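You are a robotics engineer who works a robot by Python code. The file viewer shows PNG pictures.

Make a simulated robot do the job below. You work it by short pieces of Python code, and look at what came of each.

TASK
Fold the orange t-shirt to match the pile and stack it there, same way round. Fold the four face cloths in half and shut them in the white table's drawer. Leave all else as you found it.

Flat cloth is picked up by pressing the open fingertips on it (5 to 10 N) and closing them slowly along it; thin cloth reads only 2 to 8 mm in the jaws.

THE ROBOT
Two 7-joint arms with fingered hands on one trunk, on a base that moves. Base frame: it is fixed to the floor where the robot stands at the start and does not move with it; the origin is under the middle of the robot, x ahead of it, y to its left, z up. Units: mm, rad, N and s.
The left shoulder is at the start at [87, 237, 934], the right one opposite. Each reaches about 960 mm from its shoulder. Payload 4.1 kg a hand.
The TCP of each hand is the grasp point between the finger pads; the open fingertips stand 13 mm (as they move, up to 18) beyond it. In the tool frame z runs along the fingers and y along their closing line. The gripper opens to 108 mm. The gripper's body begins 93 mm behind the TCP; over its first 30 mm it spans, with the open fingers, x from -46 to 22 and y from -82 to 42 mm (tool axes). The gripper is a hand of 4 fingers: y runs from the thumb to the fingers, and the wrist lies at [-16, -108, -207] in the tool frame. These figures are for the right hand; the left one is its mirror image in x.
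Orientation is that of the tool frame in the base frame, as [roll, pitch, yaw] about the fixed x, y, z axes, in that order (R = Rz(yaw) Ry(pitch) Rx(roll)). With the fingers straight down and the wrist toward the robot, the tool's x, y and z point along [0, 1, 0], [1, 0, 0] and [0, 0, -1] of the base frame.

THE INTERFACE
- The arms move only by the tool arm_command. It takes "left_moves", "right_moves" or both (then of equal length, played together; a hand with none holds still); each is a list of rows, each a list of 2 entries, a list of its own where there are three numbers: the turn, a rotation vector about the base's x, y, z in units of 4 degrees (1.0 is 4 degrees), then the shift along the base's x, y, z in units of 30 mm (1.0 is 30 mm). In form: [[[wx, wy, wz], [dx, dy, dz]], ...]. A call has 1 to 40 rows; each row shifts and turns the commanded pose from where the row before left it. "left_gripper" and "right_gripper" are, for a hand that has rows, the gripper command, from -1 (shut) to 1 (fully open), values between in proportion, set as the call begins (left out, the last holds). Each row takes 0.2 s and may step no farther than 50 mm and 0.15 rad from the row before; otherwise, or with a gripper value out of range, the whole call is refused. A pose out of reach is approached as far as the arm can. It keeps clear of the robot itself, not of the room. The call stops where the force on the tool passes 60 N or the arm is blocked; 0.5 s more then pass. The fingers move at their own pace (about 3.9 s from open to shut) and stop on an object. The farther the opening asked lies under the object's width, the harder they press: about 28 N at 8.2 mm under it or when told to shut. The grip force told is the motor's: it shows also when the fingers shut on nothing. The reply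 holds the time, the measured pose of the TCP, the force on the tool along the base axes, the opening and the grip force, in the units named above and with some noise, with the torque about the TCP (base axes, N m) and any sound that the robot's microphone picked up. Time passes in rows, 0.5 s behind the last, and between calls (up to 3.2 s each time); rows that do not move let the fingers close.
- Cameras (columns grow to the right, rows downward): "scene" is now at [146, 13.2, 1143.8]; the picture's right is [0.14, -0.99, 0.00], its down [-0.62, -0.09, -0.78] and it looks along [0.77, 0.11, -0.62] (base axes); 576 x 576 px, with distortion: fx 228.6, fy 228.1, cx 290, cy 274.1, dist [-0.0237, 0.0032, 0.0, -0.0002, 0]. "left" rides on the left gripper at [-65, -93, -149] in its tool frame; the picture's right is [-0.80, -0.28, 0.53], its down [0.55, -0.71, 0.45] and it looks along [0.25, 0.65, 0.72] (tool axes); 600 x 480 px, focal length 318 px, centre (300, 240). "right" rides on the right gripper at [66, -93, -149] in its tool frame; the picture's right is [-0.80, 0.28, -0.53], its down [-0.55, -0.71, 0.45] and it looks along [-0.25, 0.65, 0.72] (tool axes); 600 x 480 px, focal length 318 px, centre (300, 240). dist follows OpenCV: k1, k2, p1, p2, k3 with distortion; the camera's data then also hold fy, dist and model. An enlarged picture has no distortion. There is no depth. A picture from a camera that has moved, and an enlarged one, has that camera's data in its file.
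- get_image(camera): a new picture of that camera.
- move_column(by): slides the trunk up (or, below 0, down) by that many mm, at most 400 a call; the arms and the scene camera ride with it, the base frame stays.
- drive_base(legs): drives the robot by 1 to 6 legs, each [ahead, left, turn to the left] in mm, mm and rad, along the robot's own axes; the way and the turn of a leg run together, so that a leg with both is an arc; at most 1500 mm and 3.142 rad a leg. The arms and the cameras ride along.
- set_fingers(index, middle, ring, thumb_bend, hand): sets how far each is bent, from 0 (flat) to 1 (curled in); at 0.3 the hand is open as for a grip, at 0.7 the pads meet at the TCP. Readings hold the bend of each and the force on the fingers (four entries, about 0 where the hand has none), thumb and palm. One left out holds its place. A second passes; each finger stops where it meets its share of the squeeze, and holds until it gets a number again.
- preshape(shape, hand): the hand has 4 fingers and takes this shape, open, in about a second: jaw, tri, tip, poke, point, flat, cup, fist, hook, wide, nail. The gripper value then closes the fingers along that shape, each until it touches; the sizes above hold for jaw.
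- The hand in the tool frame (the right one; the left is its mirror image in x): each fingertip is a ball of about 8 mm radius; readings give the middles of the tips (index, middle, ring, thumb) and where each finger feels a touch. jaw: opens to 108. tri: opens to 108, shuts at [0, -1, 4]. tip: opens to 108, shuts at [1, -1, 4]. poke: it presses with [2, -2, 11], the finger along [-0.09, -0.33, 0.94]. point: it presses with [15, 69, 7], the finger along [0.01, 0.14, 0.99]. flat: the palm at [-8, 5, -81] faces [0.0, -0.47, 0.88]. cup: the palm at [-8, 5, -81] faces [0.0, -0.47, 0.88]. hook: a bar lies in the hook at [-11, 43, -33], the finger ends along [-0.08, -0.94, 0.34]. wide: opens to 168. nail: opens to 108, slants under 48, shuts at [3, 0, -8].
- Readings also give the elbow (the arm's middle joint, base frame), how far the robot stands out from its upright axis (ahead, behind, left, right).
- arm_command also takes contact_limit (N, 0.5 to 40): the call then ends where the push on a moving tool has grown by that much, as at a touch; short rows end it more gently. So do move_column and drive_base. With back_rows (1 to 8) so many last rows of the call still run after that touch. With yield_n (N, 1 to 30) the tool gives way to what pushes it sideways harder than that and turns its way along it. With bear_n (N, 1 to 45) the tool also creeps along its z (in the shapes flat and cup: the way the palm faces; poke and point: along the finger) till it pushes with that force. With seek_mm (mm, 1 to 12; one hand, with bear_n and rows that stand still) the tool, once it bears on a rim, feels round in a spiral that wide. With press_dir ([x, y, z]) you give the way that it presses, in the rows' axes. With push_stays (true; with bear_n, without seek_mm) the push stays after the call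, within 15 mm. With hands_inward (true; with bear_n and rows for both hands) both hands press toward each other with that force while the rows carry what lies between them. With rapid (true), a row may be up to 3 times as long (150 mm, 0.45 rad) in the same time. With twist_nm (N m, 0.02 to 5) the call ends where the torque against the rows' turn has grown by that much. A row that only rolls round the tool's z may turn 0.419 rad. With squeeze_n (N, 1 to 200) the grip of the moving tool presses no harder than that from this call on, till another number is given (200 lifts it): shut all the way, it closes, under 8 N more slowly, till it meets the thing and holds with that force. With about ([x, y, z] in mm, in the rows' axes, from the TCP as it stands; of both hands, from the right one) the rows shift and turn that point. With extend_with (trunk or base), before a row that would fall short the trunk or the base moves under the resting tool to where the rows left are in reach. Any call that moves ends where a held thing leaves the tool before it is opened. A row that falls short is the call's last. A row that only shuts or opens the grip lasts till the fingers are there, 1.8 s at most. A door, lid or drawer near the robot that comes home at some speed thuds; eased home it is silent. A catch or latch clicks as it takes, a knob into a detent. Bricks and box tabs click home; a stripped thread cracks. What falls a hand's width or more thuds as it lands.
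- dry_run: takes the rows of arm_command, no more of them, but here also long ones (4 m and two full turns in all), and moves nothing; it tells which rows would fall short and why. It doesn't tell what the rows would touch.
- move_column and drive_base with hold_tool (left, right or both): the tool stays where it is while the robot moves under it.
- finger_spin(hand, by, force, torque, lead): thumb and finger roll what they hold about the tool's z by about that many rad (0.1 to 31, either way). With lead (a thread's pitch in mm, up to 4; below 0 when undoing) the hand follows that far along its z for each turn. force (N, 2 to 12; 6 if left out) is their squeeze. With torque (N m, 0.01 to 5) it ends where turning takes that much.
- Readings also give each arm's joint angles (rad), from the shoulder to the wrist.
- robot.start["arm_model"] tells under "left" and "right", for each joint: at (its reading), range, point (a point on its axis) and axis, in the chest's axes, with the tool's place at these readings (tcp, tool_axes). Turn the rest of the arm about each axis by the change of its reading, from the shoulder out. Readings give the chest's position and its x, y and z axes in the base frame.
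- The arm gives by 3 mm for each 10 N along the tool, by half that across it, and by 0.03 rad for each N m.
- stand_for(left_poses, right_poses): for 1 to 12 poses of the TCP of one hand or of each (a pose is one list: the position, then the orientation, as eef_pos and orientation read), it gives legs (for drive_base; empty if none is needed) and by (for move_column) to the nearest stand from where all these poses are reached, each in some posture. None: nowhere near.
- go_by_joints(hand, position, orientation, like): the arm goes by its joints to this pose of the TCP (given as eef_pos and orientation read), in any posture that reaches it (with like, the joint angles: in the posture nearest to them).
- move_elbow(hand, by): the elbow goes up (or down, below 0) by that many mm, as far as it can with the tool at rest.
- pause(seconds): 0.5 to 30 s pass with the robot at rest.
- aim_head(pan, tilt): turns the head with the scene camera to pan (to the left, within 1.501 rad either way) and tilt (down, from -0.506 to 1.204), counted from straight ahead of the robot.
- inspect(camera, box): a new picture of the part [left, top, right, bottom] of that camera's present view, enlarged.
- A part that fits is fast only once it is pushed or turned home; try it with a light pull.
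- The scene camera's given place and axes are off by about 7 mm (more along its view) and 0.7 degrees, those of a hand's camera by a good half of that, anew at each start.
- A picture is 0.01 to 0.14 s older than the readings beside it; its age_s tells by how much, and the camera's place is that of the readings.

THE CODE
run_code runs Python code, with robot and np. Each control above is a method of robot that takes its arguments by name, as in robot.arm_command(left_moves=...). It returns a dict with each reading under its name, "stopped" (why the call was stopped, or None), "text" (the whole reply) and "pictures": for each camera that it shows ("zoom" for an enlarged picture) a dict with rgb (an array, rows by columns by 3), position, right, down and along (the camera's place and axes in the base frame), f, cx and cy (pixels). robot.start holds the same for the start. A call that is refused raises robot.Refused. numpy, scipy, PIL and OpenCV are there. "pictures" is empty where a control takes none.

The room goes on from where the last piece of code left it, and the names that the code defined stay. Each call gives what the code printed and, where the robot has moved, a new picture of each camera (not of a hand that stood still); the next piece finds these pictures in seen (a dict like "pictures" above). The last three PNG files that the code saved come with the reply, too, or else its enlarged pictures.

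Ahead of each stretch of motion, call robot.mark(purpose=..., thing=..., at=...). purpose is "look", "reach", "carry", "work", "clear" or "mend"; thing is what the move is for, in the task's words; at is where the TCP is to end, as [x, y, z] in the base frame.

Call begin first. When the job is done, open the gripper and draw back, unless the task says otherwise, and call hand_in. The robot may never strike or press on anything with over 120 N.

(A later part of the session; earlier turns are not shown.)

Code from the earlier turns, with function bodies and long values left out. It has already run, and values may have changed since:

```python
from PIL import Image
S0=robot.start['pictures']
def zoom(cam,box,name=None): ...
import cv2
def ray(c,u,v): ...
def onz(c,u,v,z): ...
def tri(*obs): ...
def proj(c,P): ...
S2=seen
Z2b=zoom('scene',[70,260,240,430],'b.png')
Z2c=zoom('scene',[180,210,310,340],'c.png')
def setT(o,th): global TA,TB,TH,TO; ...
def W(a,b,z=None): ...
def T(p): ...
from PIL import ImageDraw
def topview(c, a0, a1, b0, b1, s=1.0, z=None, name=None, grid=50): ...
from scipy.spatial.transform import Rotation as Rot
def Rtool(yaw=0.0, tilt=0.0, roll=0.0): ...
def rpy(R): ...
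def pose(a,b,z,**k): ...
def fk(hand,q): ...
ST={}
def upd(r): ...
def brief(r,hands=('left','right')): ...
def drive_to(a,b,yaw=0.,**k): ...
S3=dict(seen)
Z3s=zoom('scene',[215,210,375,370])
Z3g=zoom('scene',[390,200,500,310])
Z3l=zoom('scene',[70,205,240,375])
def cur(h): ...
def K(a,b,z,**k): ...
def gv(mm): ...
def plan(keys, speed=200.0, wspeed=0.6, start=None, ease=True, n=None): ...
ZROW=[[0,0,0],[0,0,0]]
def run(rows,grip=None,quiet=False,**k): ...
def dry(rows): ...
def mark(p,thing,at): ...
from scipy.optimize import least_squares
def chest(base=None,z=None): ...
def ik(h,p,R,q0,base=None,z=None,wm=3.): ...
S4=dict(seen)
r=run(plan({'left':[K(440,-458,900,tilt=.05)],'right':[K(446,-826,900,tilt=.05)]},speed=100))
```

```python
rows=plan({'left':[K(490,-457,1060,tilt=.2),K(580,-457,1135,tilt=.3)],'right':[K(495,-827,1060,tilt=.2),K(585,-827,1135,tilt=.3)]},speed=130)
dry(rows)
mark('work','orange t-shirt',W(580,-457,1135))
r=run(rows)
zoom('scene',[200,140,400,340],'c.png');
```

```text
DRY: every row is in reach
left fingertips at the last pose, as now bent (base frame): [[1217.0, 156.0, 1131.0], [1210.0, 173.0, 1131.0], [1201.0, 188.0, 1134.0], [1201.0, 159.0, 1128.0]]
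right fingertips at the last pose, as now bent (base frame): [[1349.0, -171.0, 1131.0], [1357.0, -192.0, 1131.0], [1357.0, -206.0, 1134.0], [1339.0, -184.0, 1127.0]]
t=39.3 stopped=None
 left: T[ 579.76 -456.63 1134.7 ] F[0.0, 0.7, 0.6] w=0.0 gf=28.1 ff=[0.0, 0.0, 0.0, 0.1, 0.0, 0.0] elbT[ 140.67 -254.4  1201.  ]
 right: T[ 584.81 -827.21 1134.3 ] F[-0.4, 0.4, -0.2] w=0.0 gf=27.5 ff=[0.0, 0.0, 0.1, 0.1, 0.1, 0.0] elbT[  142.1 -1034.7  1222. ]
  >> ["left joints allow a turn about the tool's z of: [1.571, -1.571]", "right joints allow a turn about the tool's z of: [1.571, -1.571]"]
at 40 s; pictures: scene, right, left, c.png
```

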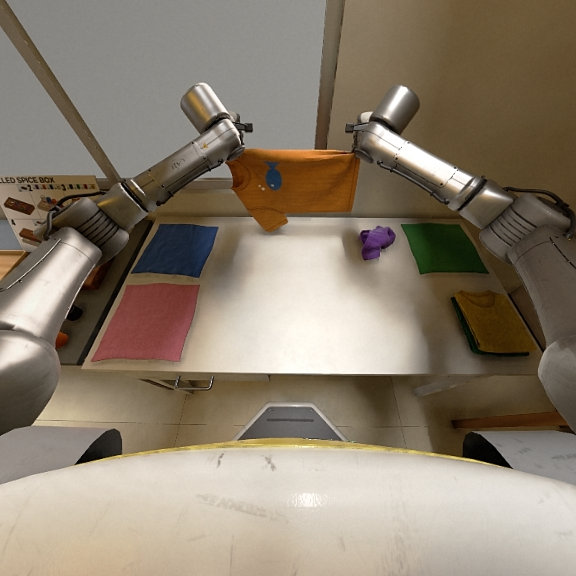

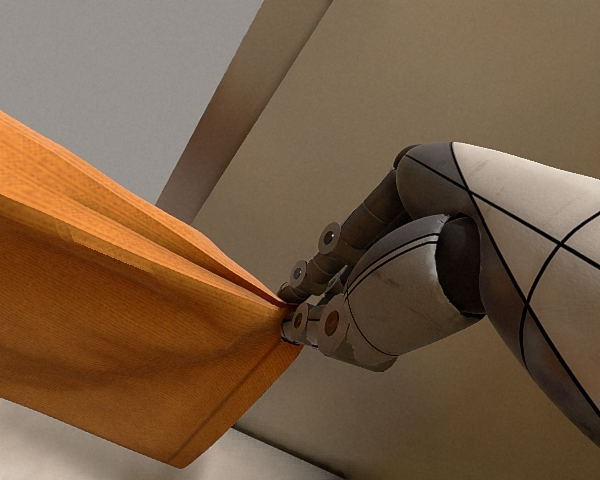

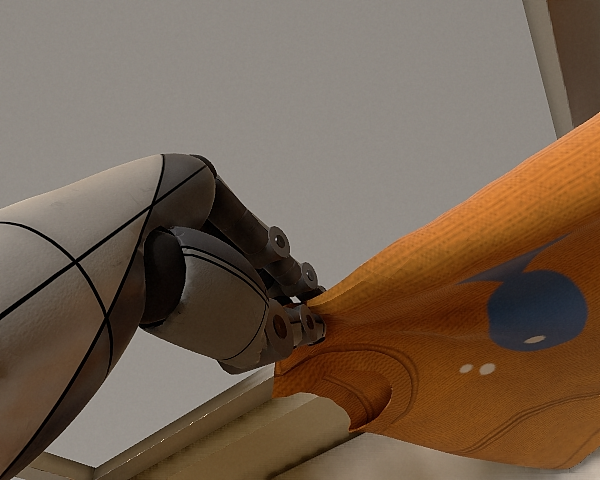

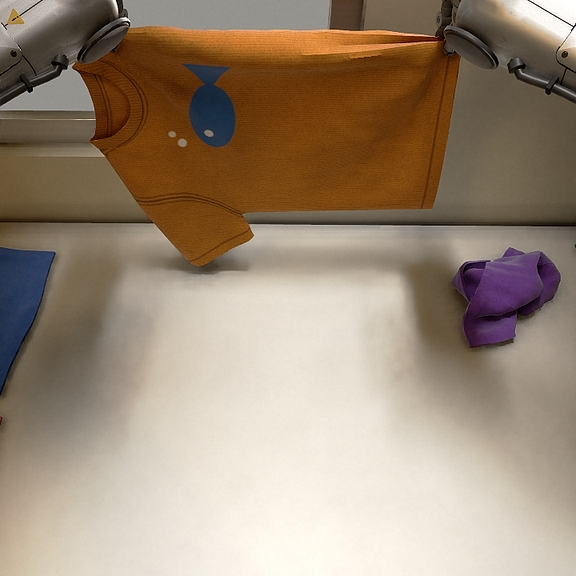

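```python
ks=lambda b,da:[K(530+da,b,1098,tilt=.3),K(435+da,b,1010,tilt=.33),K(300+da,b,885,tilt=.42),K(195+da,b,809,tilt=.5)]
rows=plan({'left':ks(-457,0),'right':ks(-827,3)},speed=130)
d=dry(rows)
if 'every row' in d['text']:
    mark('work','orange t-shirt',W(195,-457,809))
    r=run(rows)
    zoom('scene',[200,200,380,380],'c.png');
```

```text
DRY: every row is in reach
left fingertips at the last pose, as now bent (base frame): [[860.0, 14.0, 806.0], [852.0, 33.0, 806.0], [843.0, 47.0, 809.0], [845.0, 18.0, 800.0]]
right fingertips at the last pose, as now bent (base frame): [[990.0, -311.0, 807.0], [998.0, -333.0, 807.0], [998.0, -347.0, 808.0], [981.0, -324.0, 800.0]]
t=45.0 stopped=None
 left: T[ 194.73 -456.88  809.4 ] F[0.4, -0.7, 0.4] w=0.0 gf=28.1 ff=[0.0, 0.0, 0.0, 0.1, 0.0, 0.0] elbT[-196.   -176.19  992.  ]
 right: T[ 197.68 -827.07  809.1 ] F[-0.4, 1.4, 4.4] w=0.0 gf=27.8 ff=[0.1, 0.1, 0.0, 0.0, 0.1, 0.0] elbT[ -171.89 -1117.89  1014.  ]
  >> ["left joints allow a turn about the tool's z of: [5.934, -1.745]", "right joints allow a turn about the tool's z of: [2.094, -5.934]"]
at 45 s; pictures: scene, right, left, c.png
```

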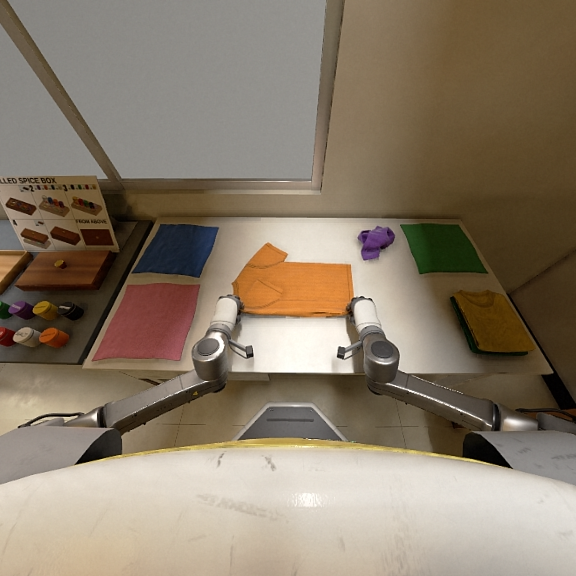

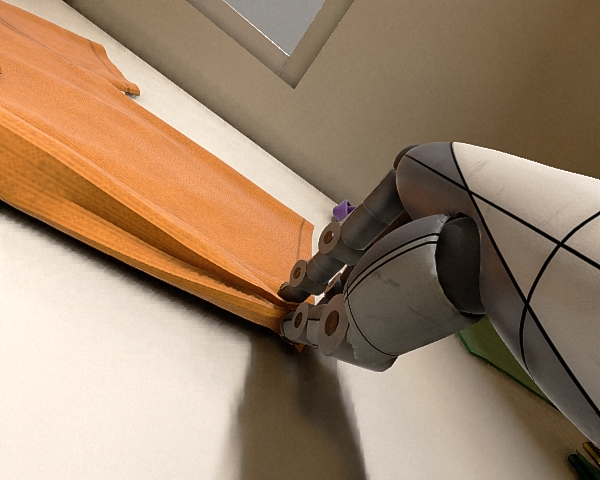

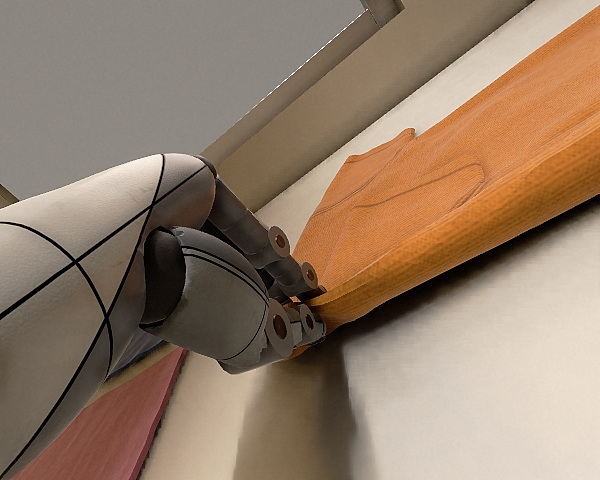

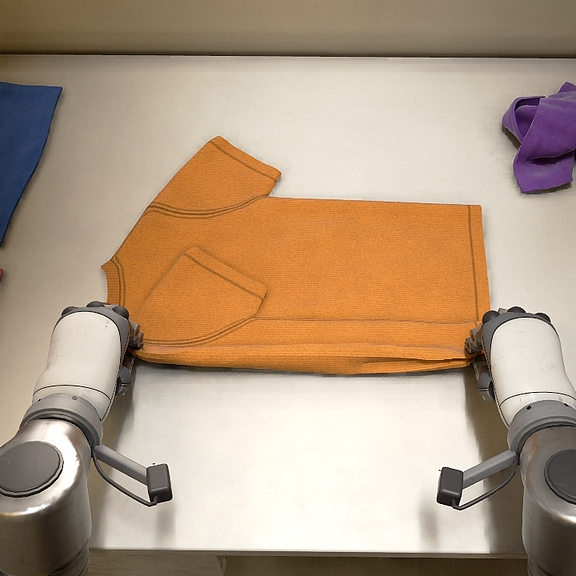

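```python
mark('clear','orange t-shirt',W(150,-457,880))
pre=plan({'left':[K(165,-457,815,tilt=.5),K(150,-457,885,tilt=.3)],'right':[K(168,-827,815,tilt=.5),K(153,-827,885,tilt=.3)]},speed=80)
rows={h:[ZROW]*4+pre[h] for h in pre}
r=run(rows,grip=32)
Zs=zoom('scene',[200,200,380,380],'c.png');
topview(Zs,100,600,-900,-350,1.6,name='b.png',grid=50);
```

```text
t=49.1 stopped=None
 left: T[ 150.39 -457.12  885.4 ] F[-1.4, -1.1, 0.0] w=33.3 gf=0.0 ff=[0.1, 0.1, 0.1, 0.1, 0.1, 0.0] elbT[-186.88 -152.91 1010.  ]
 right: T[ 151.94 -826.76  885.6 ] F[-0.1, 1.2, 0.0] w=33.7 gf=0.1 ff=[0.0, 0.0, 0.0, 0.0, 0.0, 0.0] elbT[ -165.22 -1141.98  1036.  ]
  >> ["left joints allow a turn about the tool's z of: [2.269, -1.571]", "right joints allow a turn about the tool's z of: [1.571, -2.094]"]
at 49 s; pictures: scene, right, left, c.png, b.png
```

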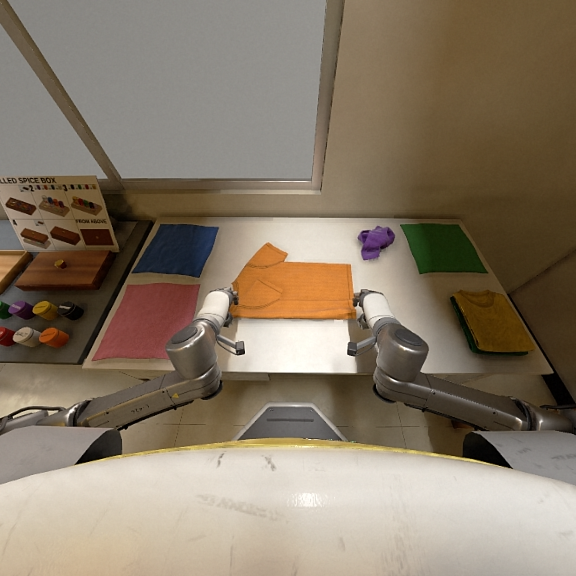

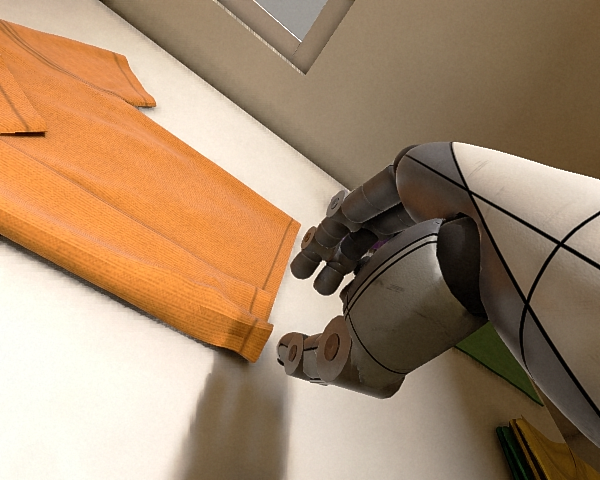

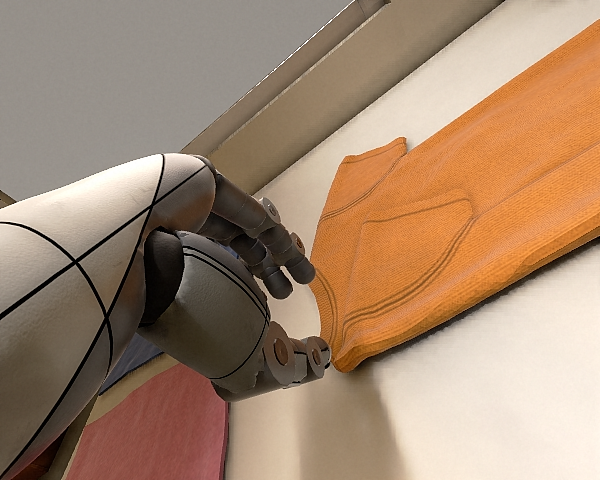

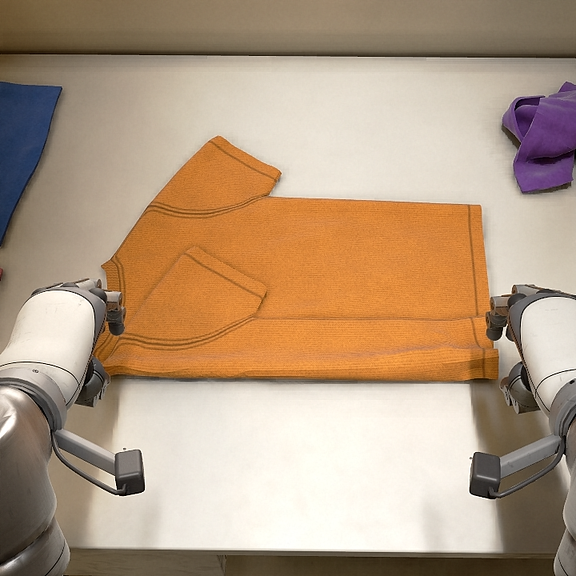

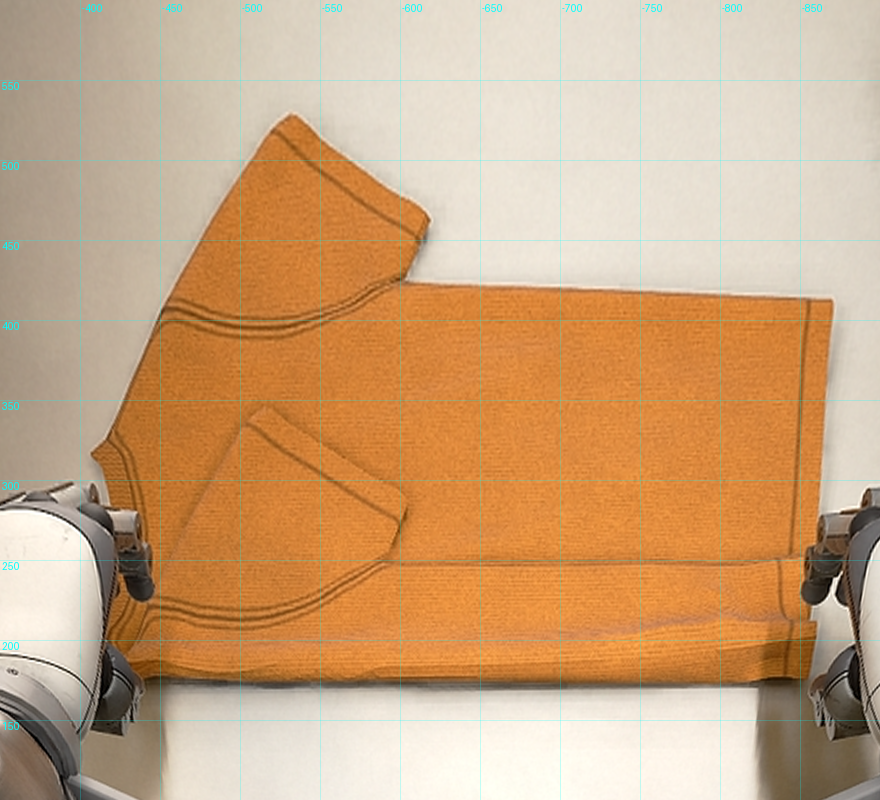

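```python
S5=dict(seen)
def axes(c): return np.array([c['right'],c['down'],c['along']],float).T
def corr(c,x):
    A=axes(c);A2=A@Rot.from_rotvec(x[:3]).as_matrix();d=dict(c)
    d['right'],d['down'],d['along']=A2.T;d['position']=np.array(c['position'])+A@x[3:];return d
def gray(c,z):
    I=np.array(topview(c,-20,720,-1450,30,1.,z=z,grid=0));return I
views=[('scene',Z3s),('scene',Z3l),('scene',Z3g),('scene',Z2c),('scene',Z2b),('right',S3['right']),('left',S3['left']),('right',S2['right']),('left',S2['left']),('right',S4['right']),('left',S4['left']),('right',S0['right']),('left',S0['left'])]
zz=783.
ims=[gray(c,zz) for _,c in views]
feat=[(398,-532),(398,-588),(598,-508),(545,-600),(505,-585),(510,-852),(170,-854),(170,-588),(76,-512),(135,-605),(390,-400),(280,-400),(306,-555),(294,-512),(606,-298),(332,-280),(300,-290),(620,-27),(35,-290),(25,-22),(365,-1125),(370,-1405),(640,-1130),(640,-1400)]
obs=[]
for fi,(a,b) in enumerate(feat):
    y,x=int(720-a),int(30-b);h=18
    ref=None;L=[]
    for vi,I in enumerate(ims):
        if y-h-16<0 or x-h-16<0: continue
        P=I[y-h-16:y+h+17,x-h-16:x+h+17]
        if P.shape[:2]!=(2*h+33,2*h+33) or (P.sum(2)==0).any(): continue
        if ref is None:
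            if views[vi][0]!='scene':break
            ref=I[y-h:y+h+1,x-h:x+h+1];L.append((vi,a,b));continue
        m=cv2.matchTemplate(P,ref,cv2.TM_CCOEFF_NORMED);_,mv,_,(mx,my)=cv2.minMaxLoc(m)
        if mv>0.85 and 0<mx<32 and 0<my<32: L.append((vi,a-(my-16),b-(mx-16)))
    if len(L)>1:
        for vi,a2,b2 in L: obs.append((fi,vi,proj(views[vi][1],W(a2,b2,zz))[0]))
fs=sorted(set(o[0] for o in obs));print(len(obs),len(fs))
cams=['scene','right','left']
def res(x):
    X={c:x[6*i:6*i+6] for i,c in enumerate(cams)};out=[]
    vc=[corr(c,X[n]) for n,c in views]
    for fi,vi,uv in obs:
        j=18+2*fs.index(fi);out+=list((T(onz(vc[vi],*uv,zz))[:2]-x[j:j+2])/1.5)
    for n,s in zip(cams,(1,.55,.55)): out+=list(X[n][:3]/(0.008*s))+list(X[n][3:]/(5*s))
    return np.array(out)
x0=np.r_[np.zeros(18),np.array([feat[f] for f in fs],float).ravel()]
s=least_squares(res,x0,loss='soft_l1',x_scale=np.r_[[.01,.01,.01,5,5,5]*3,np.ones(2*len(fs))*5])
CAL={c:s.x[6*i:6*i+6] for i,c in enumerate(cams)}
for c in cams:print(c,np.degrees(CAL[c][:3]),CAL[c][3:])
print(np.sqrt(np.mean(res(x0)[:-18]**2))*1.5,np.sqrt(np.mean(s.fun[:-18]**2))*1.5,np.median(abs(s.fun[:-18]))*1.5)
def zoom(cam,box,name=None):
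    z=robot.inspect(camera=cam,box=box)['pictures']['zoom']
    if name: Image.fromarray(z['rgb']).save(name)
    return corr(z,CAL[cam])
def cam(n): return corr(robot.get_image(camera=n)['pictures'][n],CAL[n])
topview(corr(Zs,CAL['scene']),100,600,-900,-350,1.6,z=784,name='a.png',grid=25)
topview(corr(S5['right'],CAL['right']),100,600,-900,-500,1.6,z=784,name='b.png',grid=25)
zoom('right',[150,230,330,400],'c.png');
```

```text
93 20
scene [-0.19  0.09 -0.42] [-6.9  -0.26  7.91]
right [-0.22  0.03  0.03] [-1.62 -1.42  1.35]
left [0.12 0.23 0.23] [ 0.   -1.46  4.76]
4.390359679813075 1.3766631972453864 0.6642979069507362
at 49 s; pictures: a.png, b.png, c.png
```

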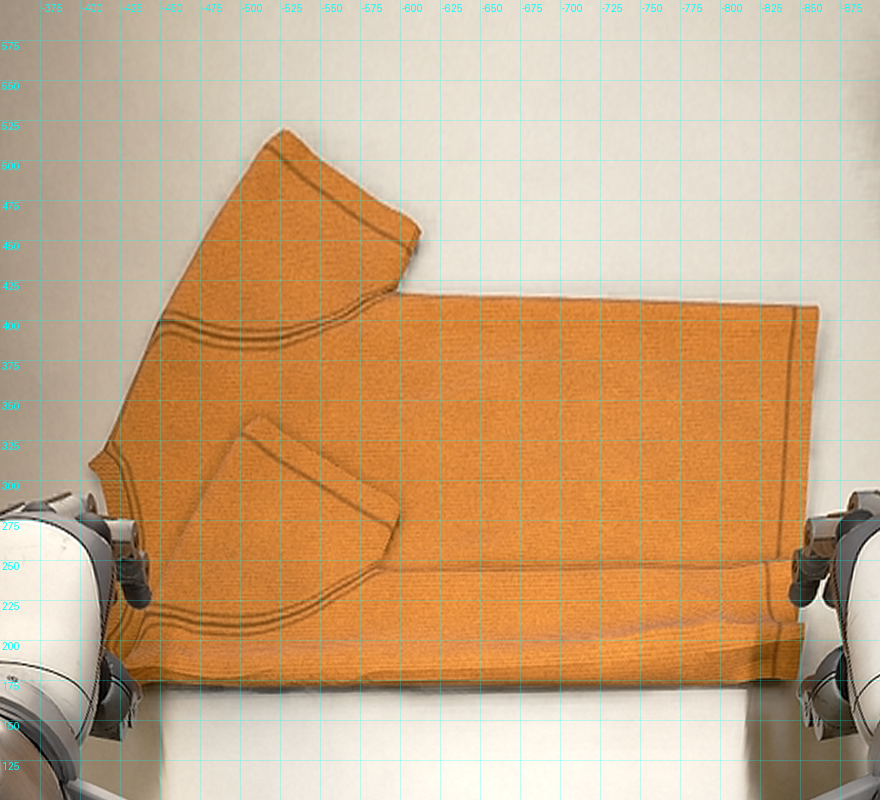

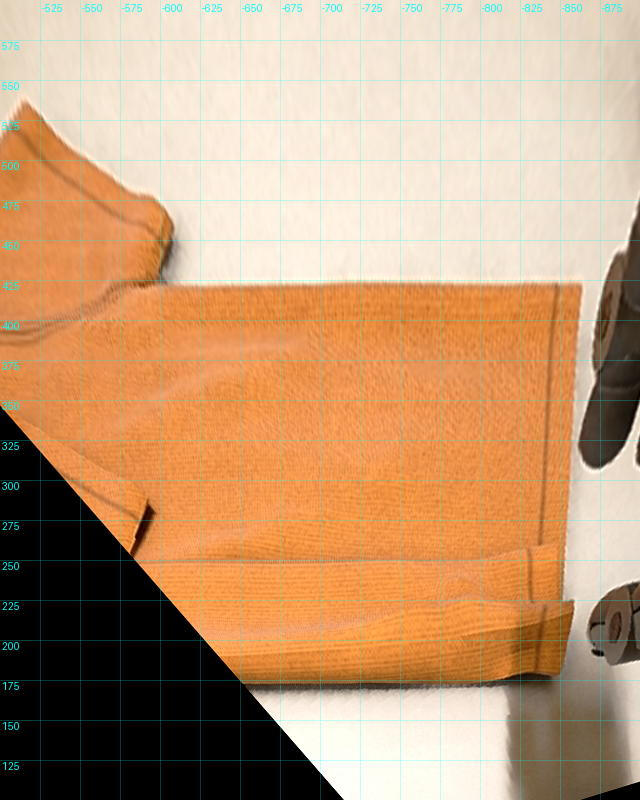

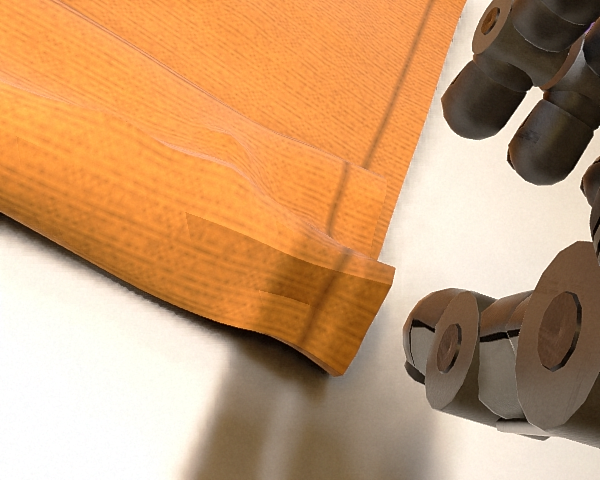

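```python
Zc=corr(Zs,CAL['scene']);Rc=corr(S5['right'],CAL['right']);Lc=corr(S5['left'],CAL['left'])
for nm,o in dict(hemfar=[(Zc,482,205),(Rc,300,224)],tip=[(Zc,220,136),(Lc,344,156)],cuff=[(Zc,282,176),(Lc,406,140),(Rc,156,103)],armpit=[(Zc,268,196),(Lc,406,153),(Rc,135,108)],pleat=[(Zc,499,349),(Rc,273,326)],near=[(Zc,499,377),(Rc,254,362)],flapedge=[(Zc,488,317),(Rc,273,294)]).items():
    p,e=tri(*o);print(nm,T(p),np.round(e,1))
def Rtool(yaw=0.,tilt=0.,roll=0.,lean=0.,side=0.):
    # lean: about the table's b axis (fingers toward +a); side: about a axis (fingers toward +b)
    R0=np.array([[0,1,0],[1,0,0],[0,0,-1.]]).T
    return (Rot.from_euler('z',TH)*Rot.from_euler('x',side)*Rot.from_euler('y',-lean)*Rot.from_euler('z',yaw)*Rot.from_euler('x',roll)*Rot.from_euler('y',-tilt)).as_matrix()@R0
Y=np.pi/2
dry(plan({'left':[K(400,-520,880,tilt=.1),K(485,-532,810),K(485,-532,795),K(350,-532,900,tilt=.25),K(220,-532,815,tilt=.5)],
 'right':[K(330,-828,880,yaw=Y*.8),K(400,-828,810,yaw=Y),K(400,-828,795,yaw=Y),K(345,-828,845,yaw=Y,lean=.25),K(290,-828,810,yaw=Y,lean=.5)]}));
```

```text
hemfar [ 398.15 -857.8   796.71] [1.4 1.4]
tip [ 508.29 -530.94  794.54] [0.6 0.6]
cuff [ 446.45 -611.73  789.41] [2.5 4.5 4.6]
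armpit [ 421.74 -598.08  781.53] [2.3 0.9 2.7]
pleat [ 194.7  -844.3   815.03] [0. 0.]
near [ 174.77 -847.06  790.18] [0.2 0.2]
flapedge [ 237.44 -840.97  805.93] [0.2 0.2]
DRY: every row is in reach
left fingertips at the last pose, as now bent (base frame): [[926.0, -39.0, 822.0], [920.0, -21.0, 822.0], [911.0, -6.0, 826.0], [882.0, -45.0, 800.0]]
right fingertips at the last pose, as now bent (base frame): [[1063.0, -268.0, 802.0], [1078.0, -262.0, 811.0], [1091.0, -257.0, 823.0], [1089.0, -310.0, 808.0]]
at 49 s; pictures: scene
```

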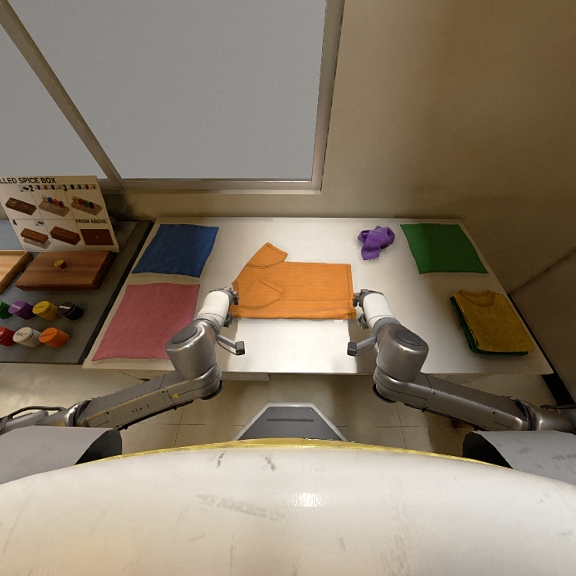

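```python
mark('reach','orange t-shirt',W(485,-535,828))
r=run(plan({'left':[K(380,-510,880,tilt=.1),K(485,-535,828)],'right':[K(330,-828,880,yaw=Y*.7),K(398,-828,828,yaw=Y)]},speed=200),grip=28)
def tips_on(c,h,name,box=None):
    p,R=cur(h);I=Image.fromarray(c['rgb']);D=ImageDraw.Draw(I)
    for t in ST[h+'_fingertips']:
        q=p+R@np.array(t);u,v=proj(c,q)[0];D.ellipse([u-3,v-3,u+3,v+3],outline=(0,255,0))
        q2=q.copy();q2[2]=784;u2,v2=proj(c,q2)[0];D.line([u,v,u2,v2],fill=(0,255,255));D.ellipse([u2-3,v2-3,u2+3,v2+3],fill=(255,0,0))
    I.save(name)
Rc=cam('right');Lc=cam('left')
tips_on(Rc,'right','a.png');tips_on(Lc,'left','b.png')
p,e=tri((Zc,482,205),(corr(S5['right'],CAL['right']),300,224));print(T(p))
topview(Rc,150,500,-950,-650,2,z=784,name='c.png',grid=25);
```

```text
t=52.9 stopped=None
 left: T[ 484.61 -535.56  827.8 ] F[0.2, 0.2, 0.2] w=27.5 gf=0.0 ff=[0.1, 0.1, 0.0, 0.1, 0.0, 0.1] elbT[  88.69 -334.99 1066.  ]
 right: T[ 398.73 -828.73  826.6 ] F[1.3, 3.1, 2.4] w=26.9 gf=0.0 ff=[0.0, 0.0, 0.1, 0.1, 0.1, 0.0] elbT[  131.41 -1045.55  1203.  ]
  >> ["left joints allow a turn about the tool's z of: [1.222, -1.047]", "right joints allow a turn about the tool's z of: [0.524, -0.524]"]
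[ 398.15 -857.8   796.71]
at 53 s; pictures: scene, right, left, a.png, b.png, c.png
```

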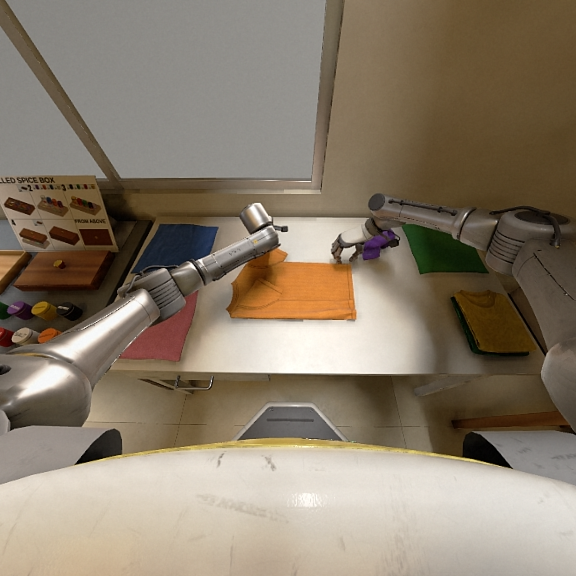

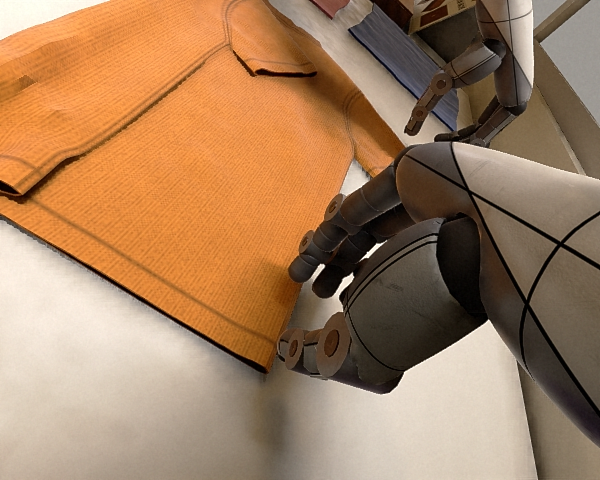

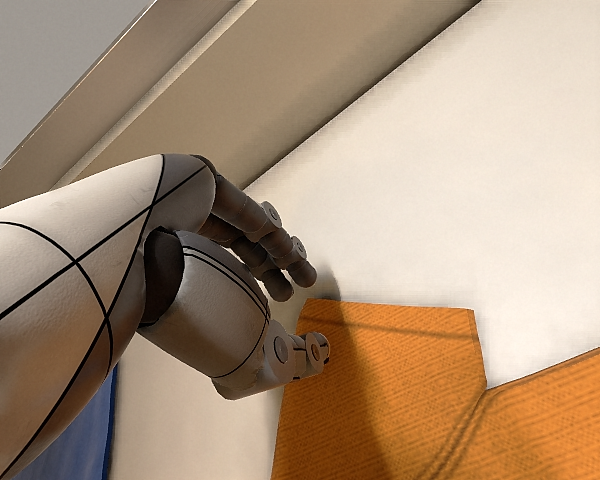

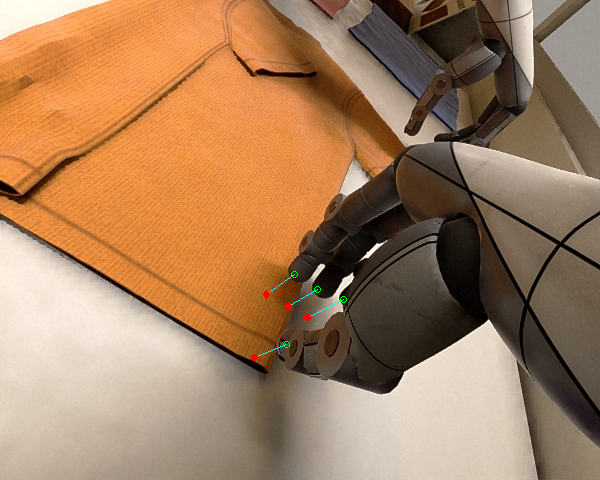

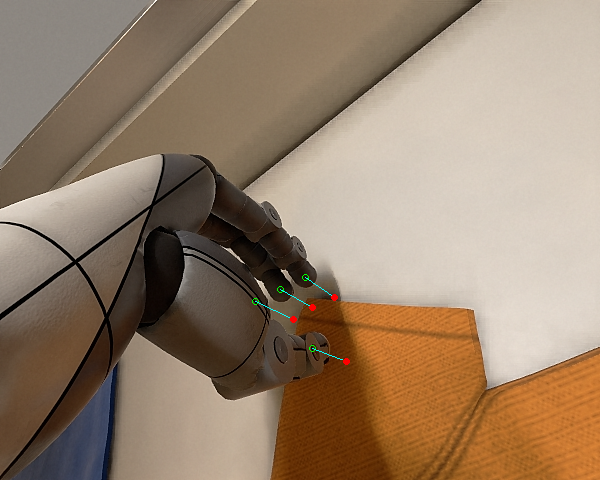

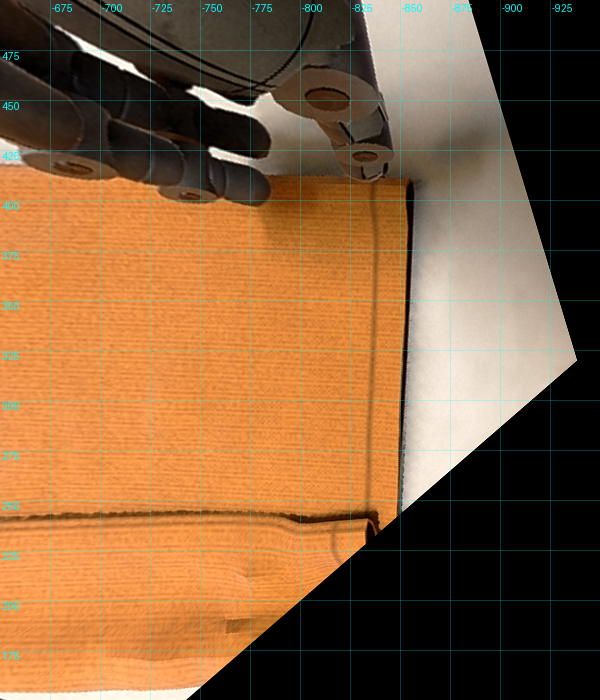

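```python
def shift_rows(v,n): return [[[0,0,0],[float(x) for x in np.array(v)/n/30]]]*n
def pinch(keys,n_close=8,shift=None,force=7,zc=795,speed=90):
    r=run(plan(keys,speed=speed),quiet=True)
    r=run({h:[ZROW]*4 for h in keys},bear_n=force)
    rows={}
    for h in keys:
        v=(shift or {}).get(h)
        m=max(2,n_close-3)
        rows[h]=(shift_rows(v,m) if v is not None else [ZROW]*m)+[ZROW]*(n_close-m)
    return run(rows,grip=0,bear_n=force)
mark('reach','orange t-shirt',W(478,-537,794))
r=pinch({'left':[K(478,-537,795)],'right':[K(398,-825,795,yaw=Y)]},n_close=7,shift={'left':-12*TA})
```

```text
>> ["left joints allow a turn about the tool's z of: [0.873, -1.047]", "right joints allow a turn about the tool's z of: [0.524, -0.524]"]
t=55.5 stopped=None
 left: T[ 478.71 -537.44  794.  ] F[-1.8, -0.9, 7.0] w=28.6 gf=0.1 ff=[0.1, 0.0, 0.1, 0.0, 0.1, 0.0] elbT[  81.88 -344.14 1058.  ]
 right: T[ 398.83 -824.37  794.3 ] F[-1.9, -0.6, 6.9] w=27.9 gf=0.0 ff=[0.0, 0.1, 0.0, 0.1, 0.0, 0.0] elbT[  131.45 -1026.24  1180.  ]
  >> ["left joints allow a turn about the tool's z of: [0.873, -1.047]", "right joints allow a turn about the tool's z of: [0.349, -0.349]"]
t=57.4 stopped=None
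 left: T[ 466.55 -536.97  794.3 ] F[-1.2, -0.4, 8.6] w=0.0 gf=28.2 ff=[0.0, 0.0, 0.0, 0.1, 0.0, 0.0] elbT[  74.4  -335.84 1052.  ]
 right: T[ 398.3  -823.52  794.6 ] F[-0.5, 3.4, 8.0] w=0.0 gf=27.8 ff=[0.1, 0.0, 0.0, 0.1, 0.1, 0.0] elbT[  131.45 -1026.24  1180.  ]
  >> ["left joints allow a turn about the tool's z of: [0.873, -1.047]", "right joints allow a turn about the tool's z of: [0.349, -0.349]"]
at 58 s; pictures: scene, right, left
```

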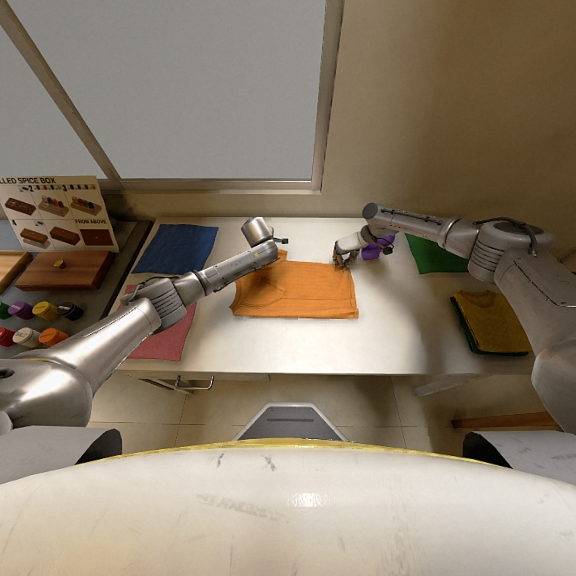

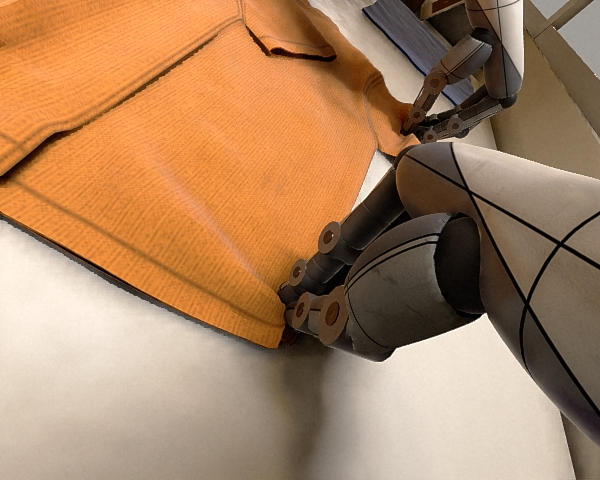

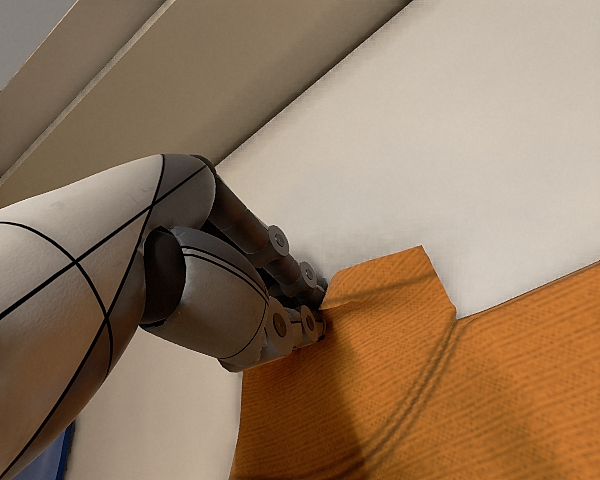

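```python
mark('work','orange t-shirt',W(243,-537,815))
r=run(plan({'left':[K(442,-537,850,tilt=.1),K(352,-537,890,tilt=.25)],'right':[K(390,-822,818,yaw=Y,lean=.1),K(350,-822,836,yaw=Y,lean=.25)]},speed=100))
Zs=zoom('scene',[200,200,380,380],'c.png')
```

```text
t=60.1 stopped=None
 left: T[ 351.36 -536.83  886.2 ] F[1.3, -0.4, 1.8] w=0.0 gf=27.8 ff=[0.0, 0.0, 0.0, 0.0, 0.1, 0.0] elbT[  -9.74 -254.54 1011.  ]
 right: T[ 350.32 -823.19  833.1 ] F[2.3, 1.7, 1.8] w=0.0 gf=2.5 ff=[0.0, 0.0, 0.0, 0.1, 0.0, 0.0] elbT[   96.6  -1112.46  1240.  ]
  >> ["left joints allow a turn about the tool's z of: [1.396, -1.571]", "right joints allow a turn about the tool's z of: [0.0, -3.84]"]
at 60 s; pictures: scene, right, left, c.png
```

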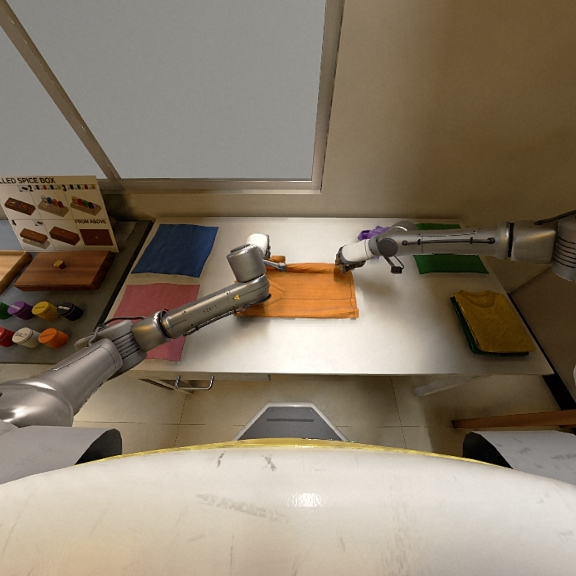

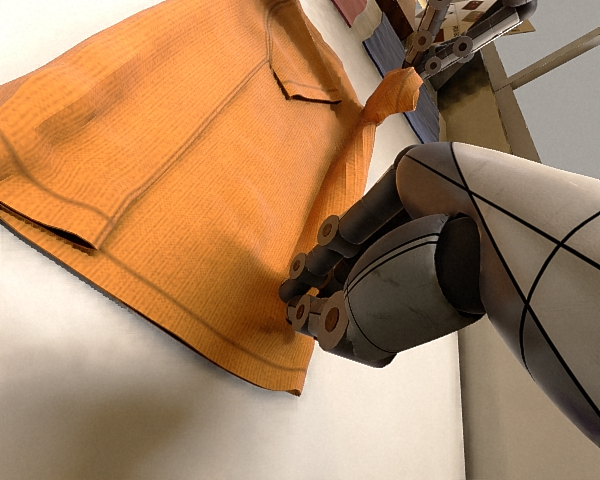

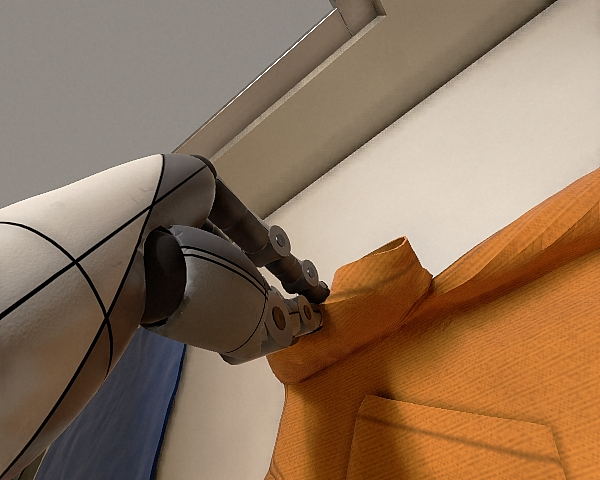

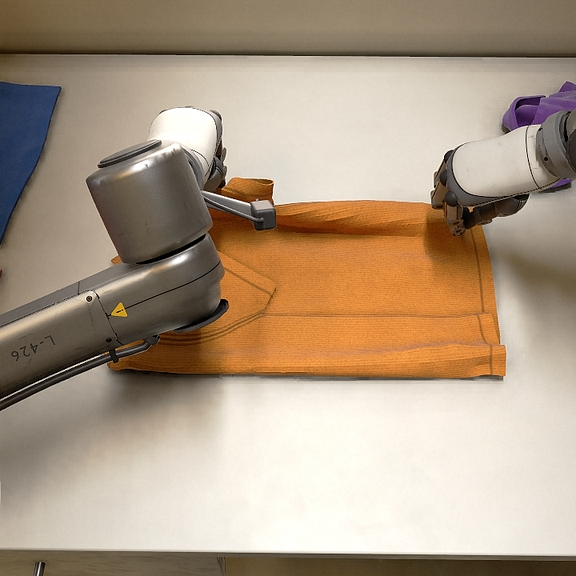

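```python
print(ST['right_joint angles'],ST['right_fingertips'],ST['left_fingertips'])
Rc=cam('right')
topview(Zs,100,600,-900,-350,1.6,z=787,name='a.png',grid=25)
topview(Rc,150,500,-950,-600,2,z=787,name='b.png',grid=25);
p,e=tri((Zs,482,226),(Rc,301,392));print(T(p),e)
```

```text
[1.098, 0.965, -1.623, 1.686, 1.674, -0.365, -0.909] [[9.7, 6.2, 5.3], [-11.0, -1.1, 3.2], [-27.9, 4.3, -0.7], [1.2, -2.6, 0.9]] [[-11.4, 6.0, 4.4], [11.1, -8.2, -0.3], [27.8, 0.2, -0.2], [-1.8, -4.9, 1.8]]
[ 371.23 -855.14  812.17] [12.698558443405389, 12.698558443405338]
at 60 s; pictures: a.png, b.png
```

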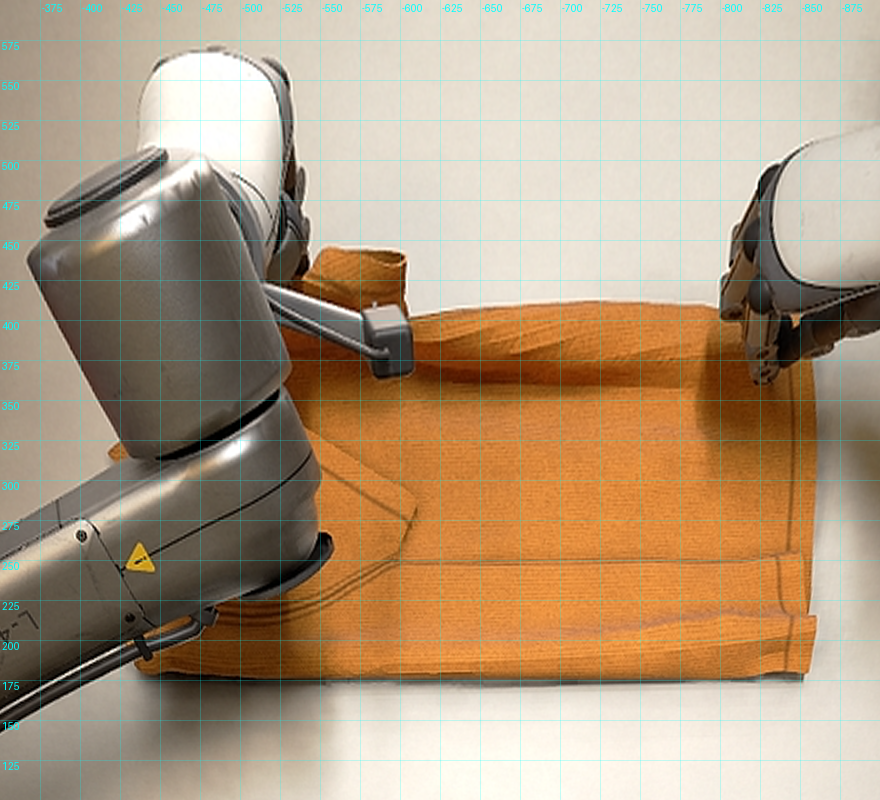

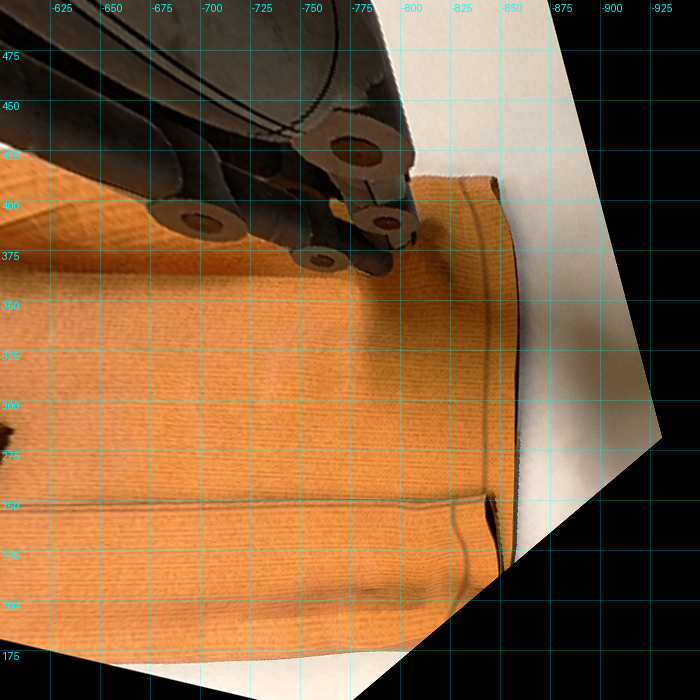

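```python
mark('mend','orange t-shirt',W(394,-817,794))
r=run(plan({'right':[K(385,-818,828,yaw=Y,lean=.05),K(394,-817,815,yaw=Y)]},speed=45),grip=40)
r=run(plan({'right':[K(394,-817,795,yaw=Y)]},speed=80),quiet=True)
r=run({'right':[ZROW]*4},bear_n=8)
Rc=cam('right');tips_on(Rc,'right','a.png')
r=run({'right':shift_rows(6*TB,6)+[ZROW]*3},grip=0,bear_n=8,squeeze_n=15)
print(ST['right_fingertips'])
zoom('right',[200,230,380,400],'b.png');
```

```text
t=62.4 stopped=None
 right: T[ 393.95 -816.55  815.5 ] F[-1.2, 0.0, 1.2] w=38.1 gf=0.0 ff=[0.0, 0.0, 0.0, 0.0, 0.1, 0.0] elbT[  130.07 -1040.73  1196.  ]
  >> ["right joints allow a turn about the tool's z of: [0.349, -0.698]"]
  >> ["right joints allow a turn about the tool's z of: [0.349, -0.524]"]
t=65.2 stopped=None
 right: T[ 394.59 -816.26  793.7 ] F[-1.2, 2.4, 7.3] w=33.7 gf=1.7 ff=[0.0, 0.0, 0.1, 0.1, 0.0, 0.0] elbT[  130.16 -1026.8   1179.  ]
  >> ["right joints allow a turn about the tool's z of: [0.349, -0.524]"]
t=67.8 stopped=None
 right: T[ 394.65 -810.92  792.6 ] F[2.4, 0.3, 9.1] w=10.5 gf=15.1 ff=[0.0, 0.0, 0.0, 0.0, 0.0, 0.1] elbT[  131.25 -1024.01  1178.  ]
  >> ["right joints allow a turn about the tool's z of: [0.349, -0.524]"]
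[[9.3, 10.1, 3.3], [-9.5, 10.4, 3.6], [-27.0, 6.7, 1.1], [2.5, -6.6, -0.3]]
at 68 s; pictures: scene, right, a.png, b.png
```

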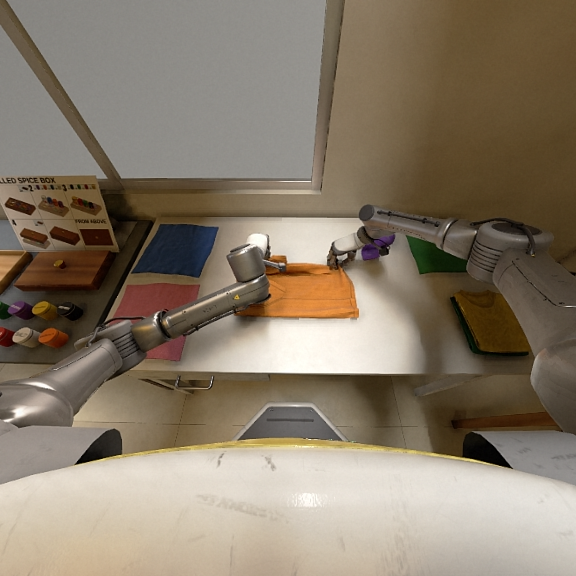

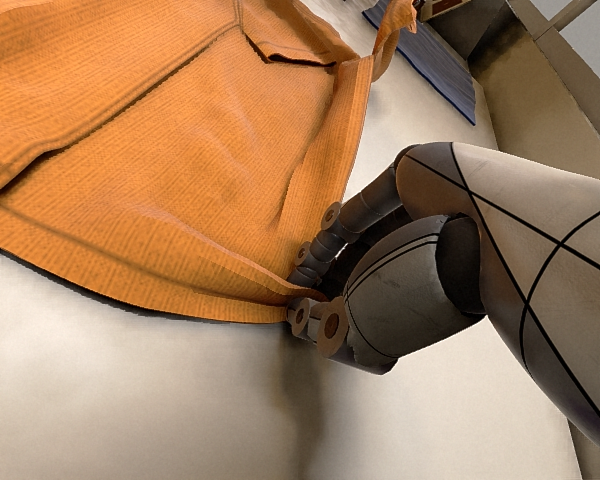

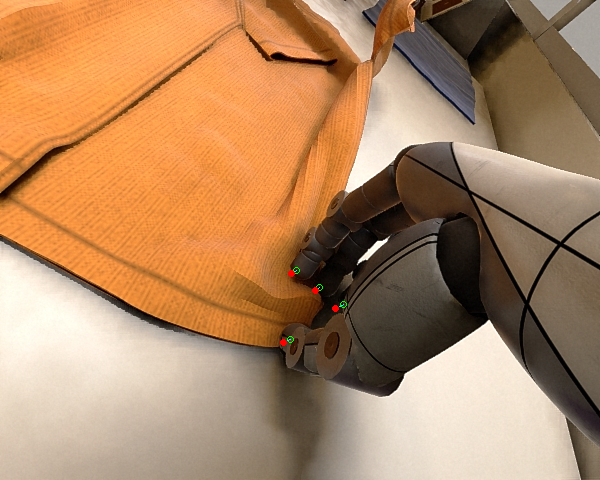

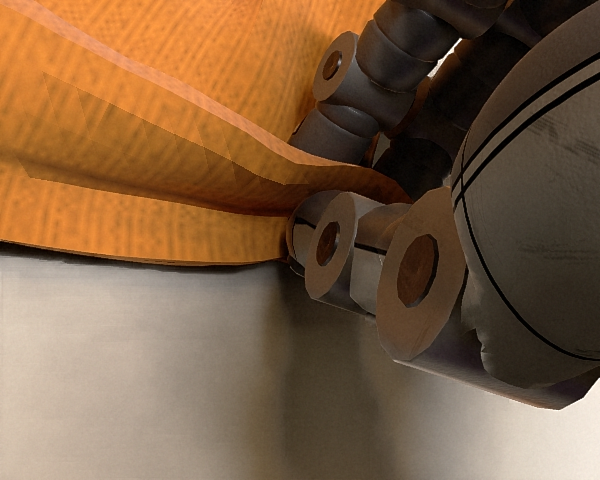

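```python
mark('work','orange t-shirt',W(300,-812,812))
r=run(plan({'right':[K(386,-812,818,yaw=Y,lean=.1),K(352,-812,838,yaw=Y,lean=.25)]},speed=80))
zoom('right',[0,0,600,480],'a.png')
if ST['right_grip_force']>8:
    r=run(plan({'left':[K(285,-537,865,tilt=.4),K(243,-537,818,tilt=.5)],'right':[K(320,-812,832,yaw=Y,lean=.35),K(298,-812,813,yaw=Y,lean=.45)]},speed=90))
Zs=zoom('scene',[200,200,380,380],'c.png')
```

```text
t=69.7 stopped=None
 right: T[ 351.23 -812.91  834.4 ] F[-1.0, 1.0, -1.1] w=7.1 gf=14.7 ff=[0.0, 0.0, 0.0, 0.1, 0.0, 0.0] elbT[  100.65 -1107.61  1239.  ]
  >> ["right joints allow a turn about the tool's z of: [0.0, -3.84]"]
t=72.2 stopped=None
 left: T[ 242.78 -536.82  817.8 ] F[-0.2, -1.7, 0.4] w=0.0 gf=27.8 ff=[0.0, 0.0, 0.0, 0.0, 0.1, 0.0] elbT[-129.83 -237.56  966.  ]
 right: T[ 298.22 -812.23  812.8 ] F[-0.8, 0.7, 3.5] w=7.1 gf=14.9 ff=[0.0, 0.1, 0.1, 0.0, 0.1, 0.1] elbT[   19.24 -1150.89  1160.  ]
  >> ["left joints allow a turn about the tool's z of: [2.618, -1.396]", "right joints allow a turn about the tool's z of: [1.571, -0.524]"]
at 72 s; pictures: scene, right, left, a.png, c.png
```

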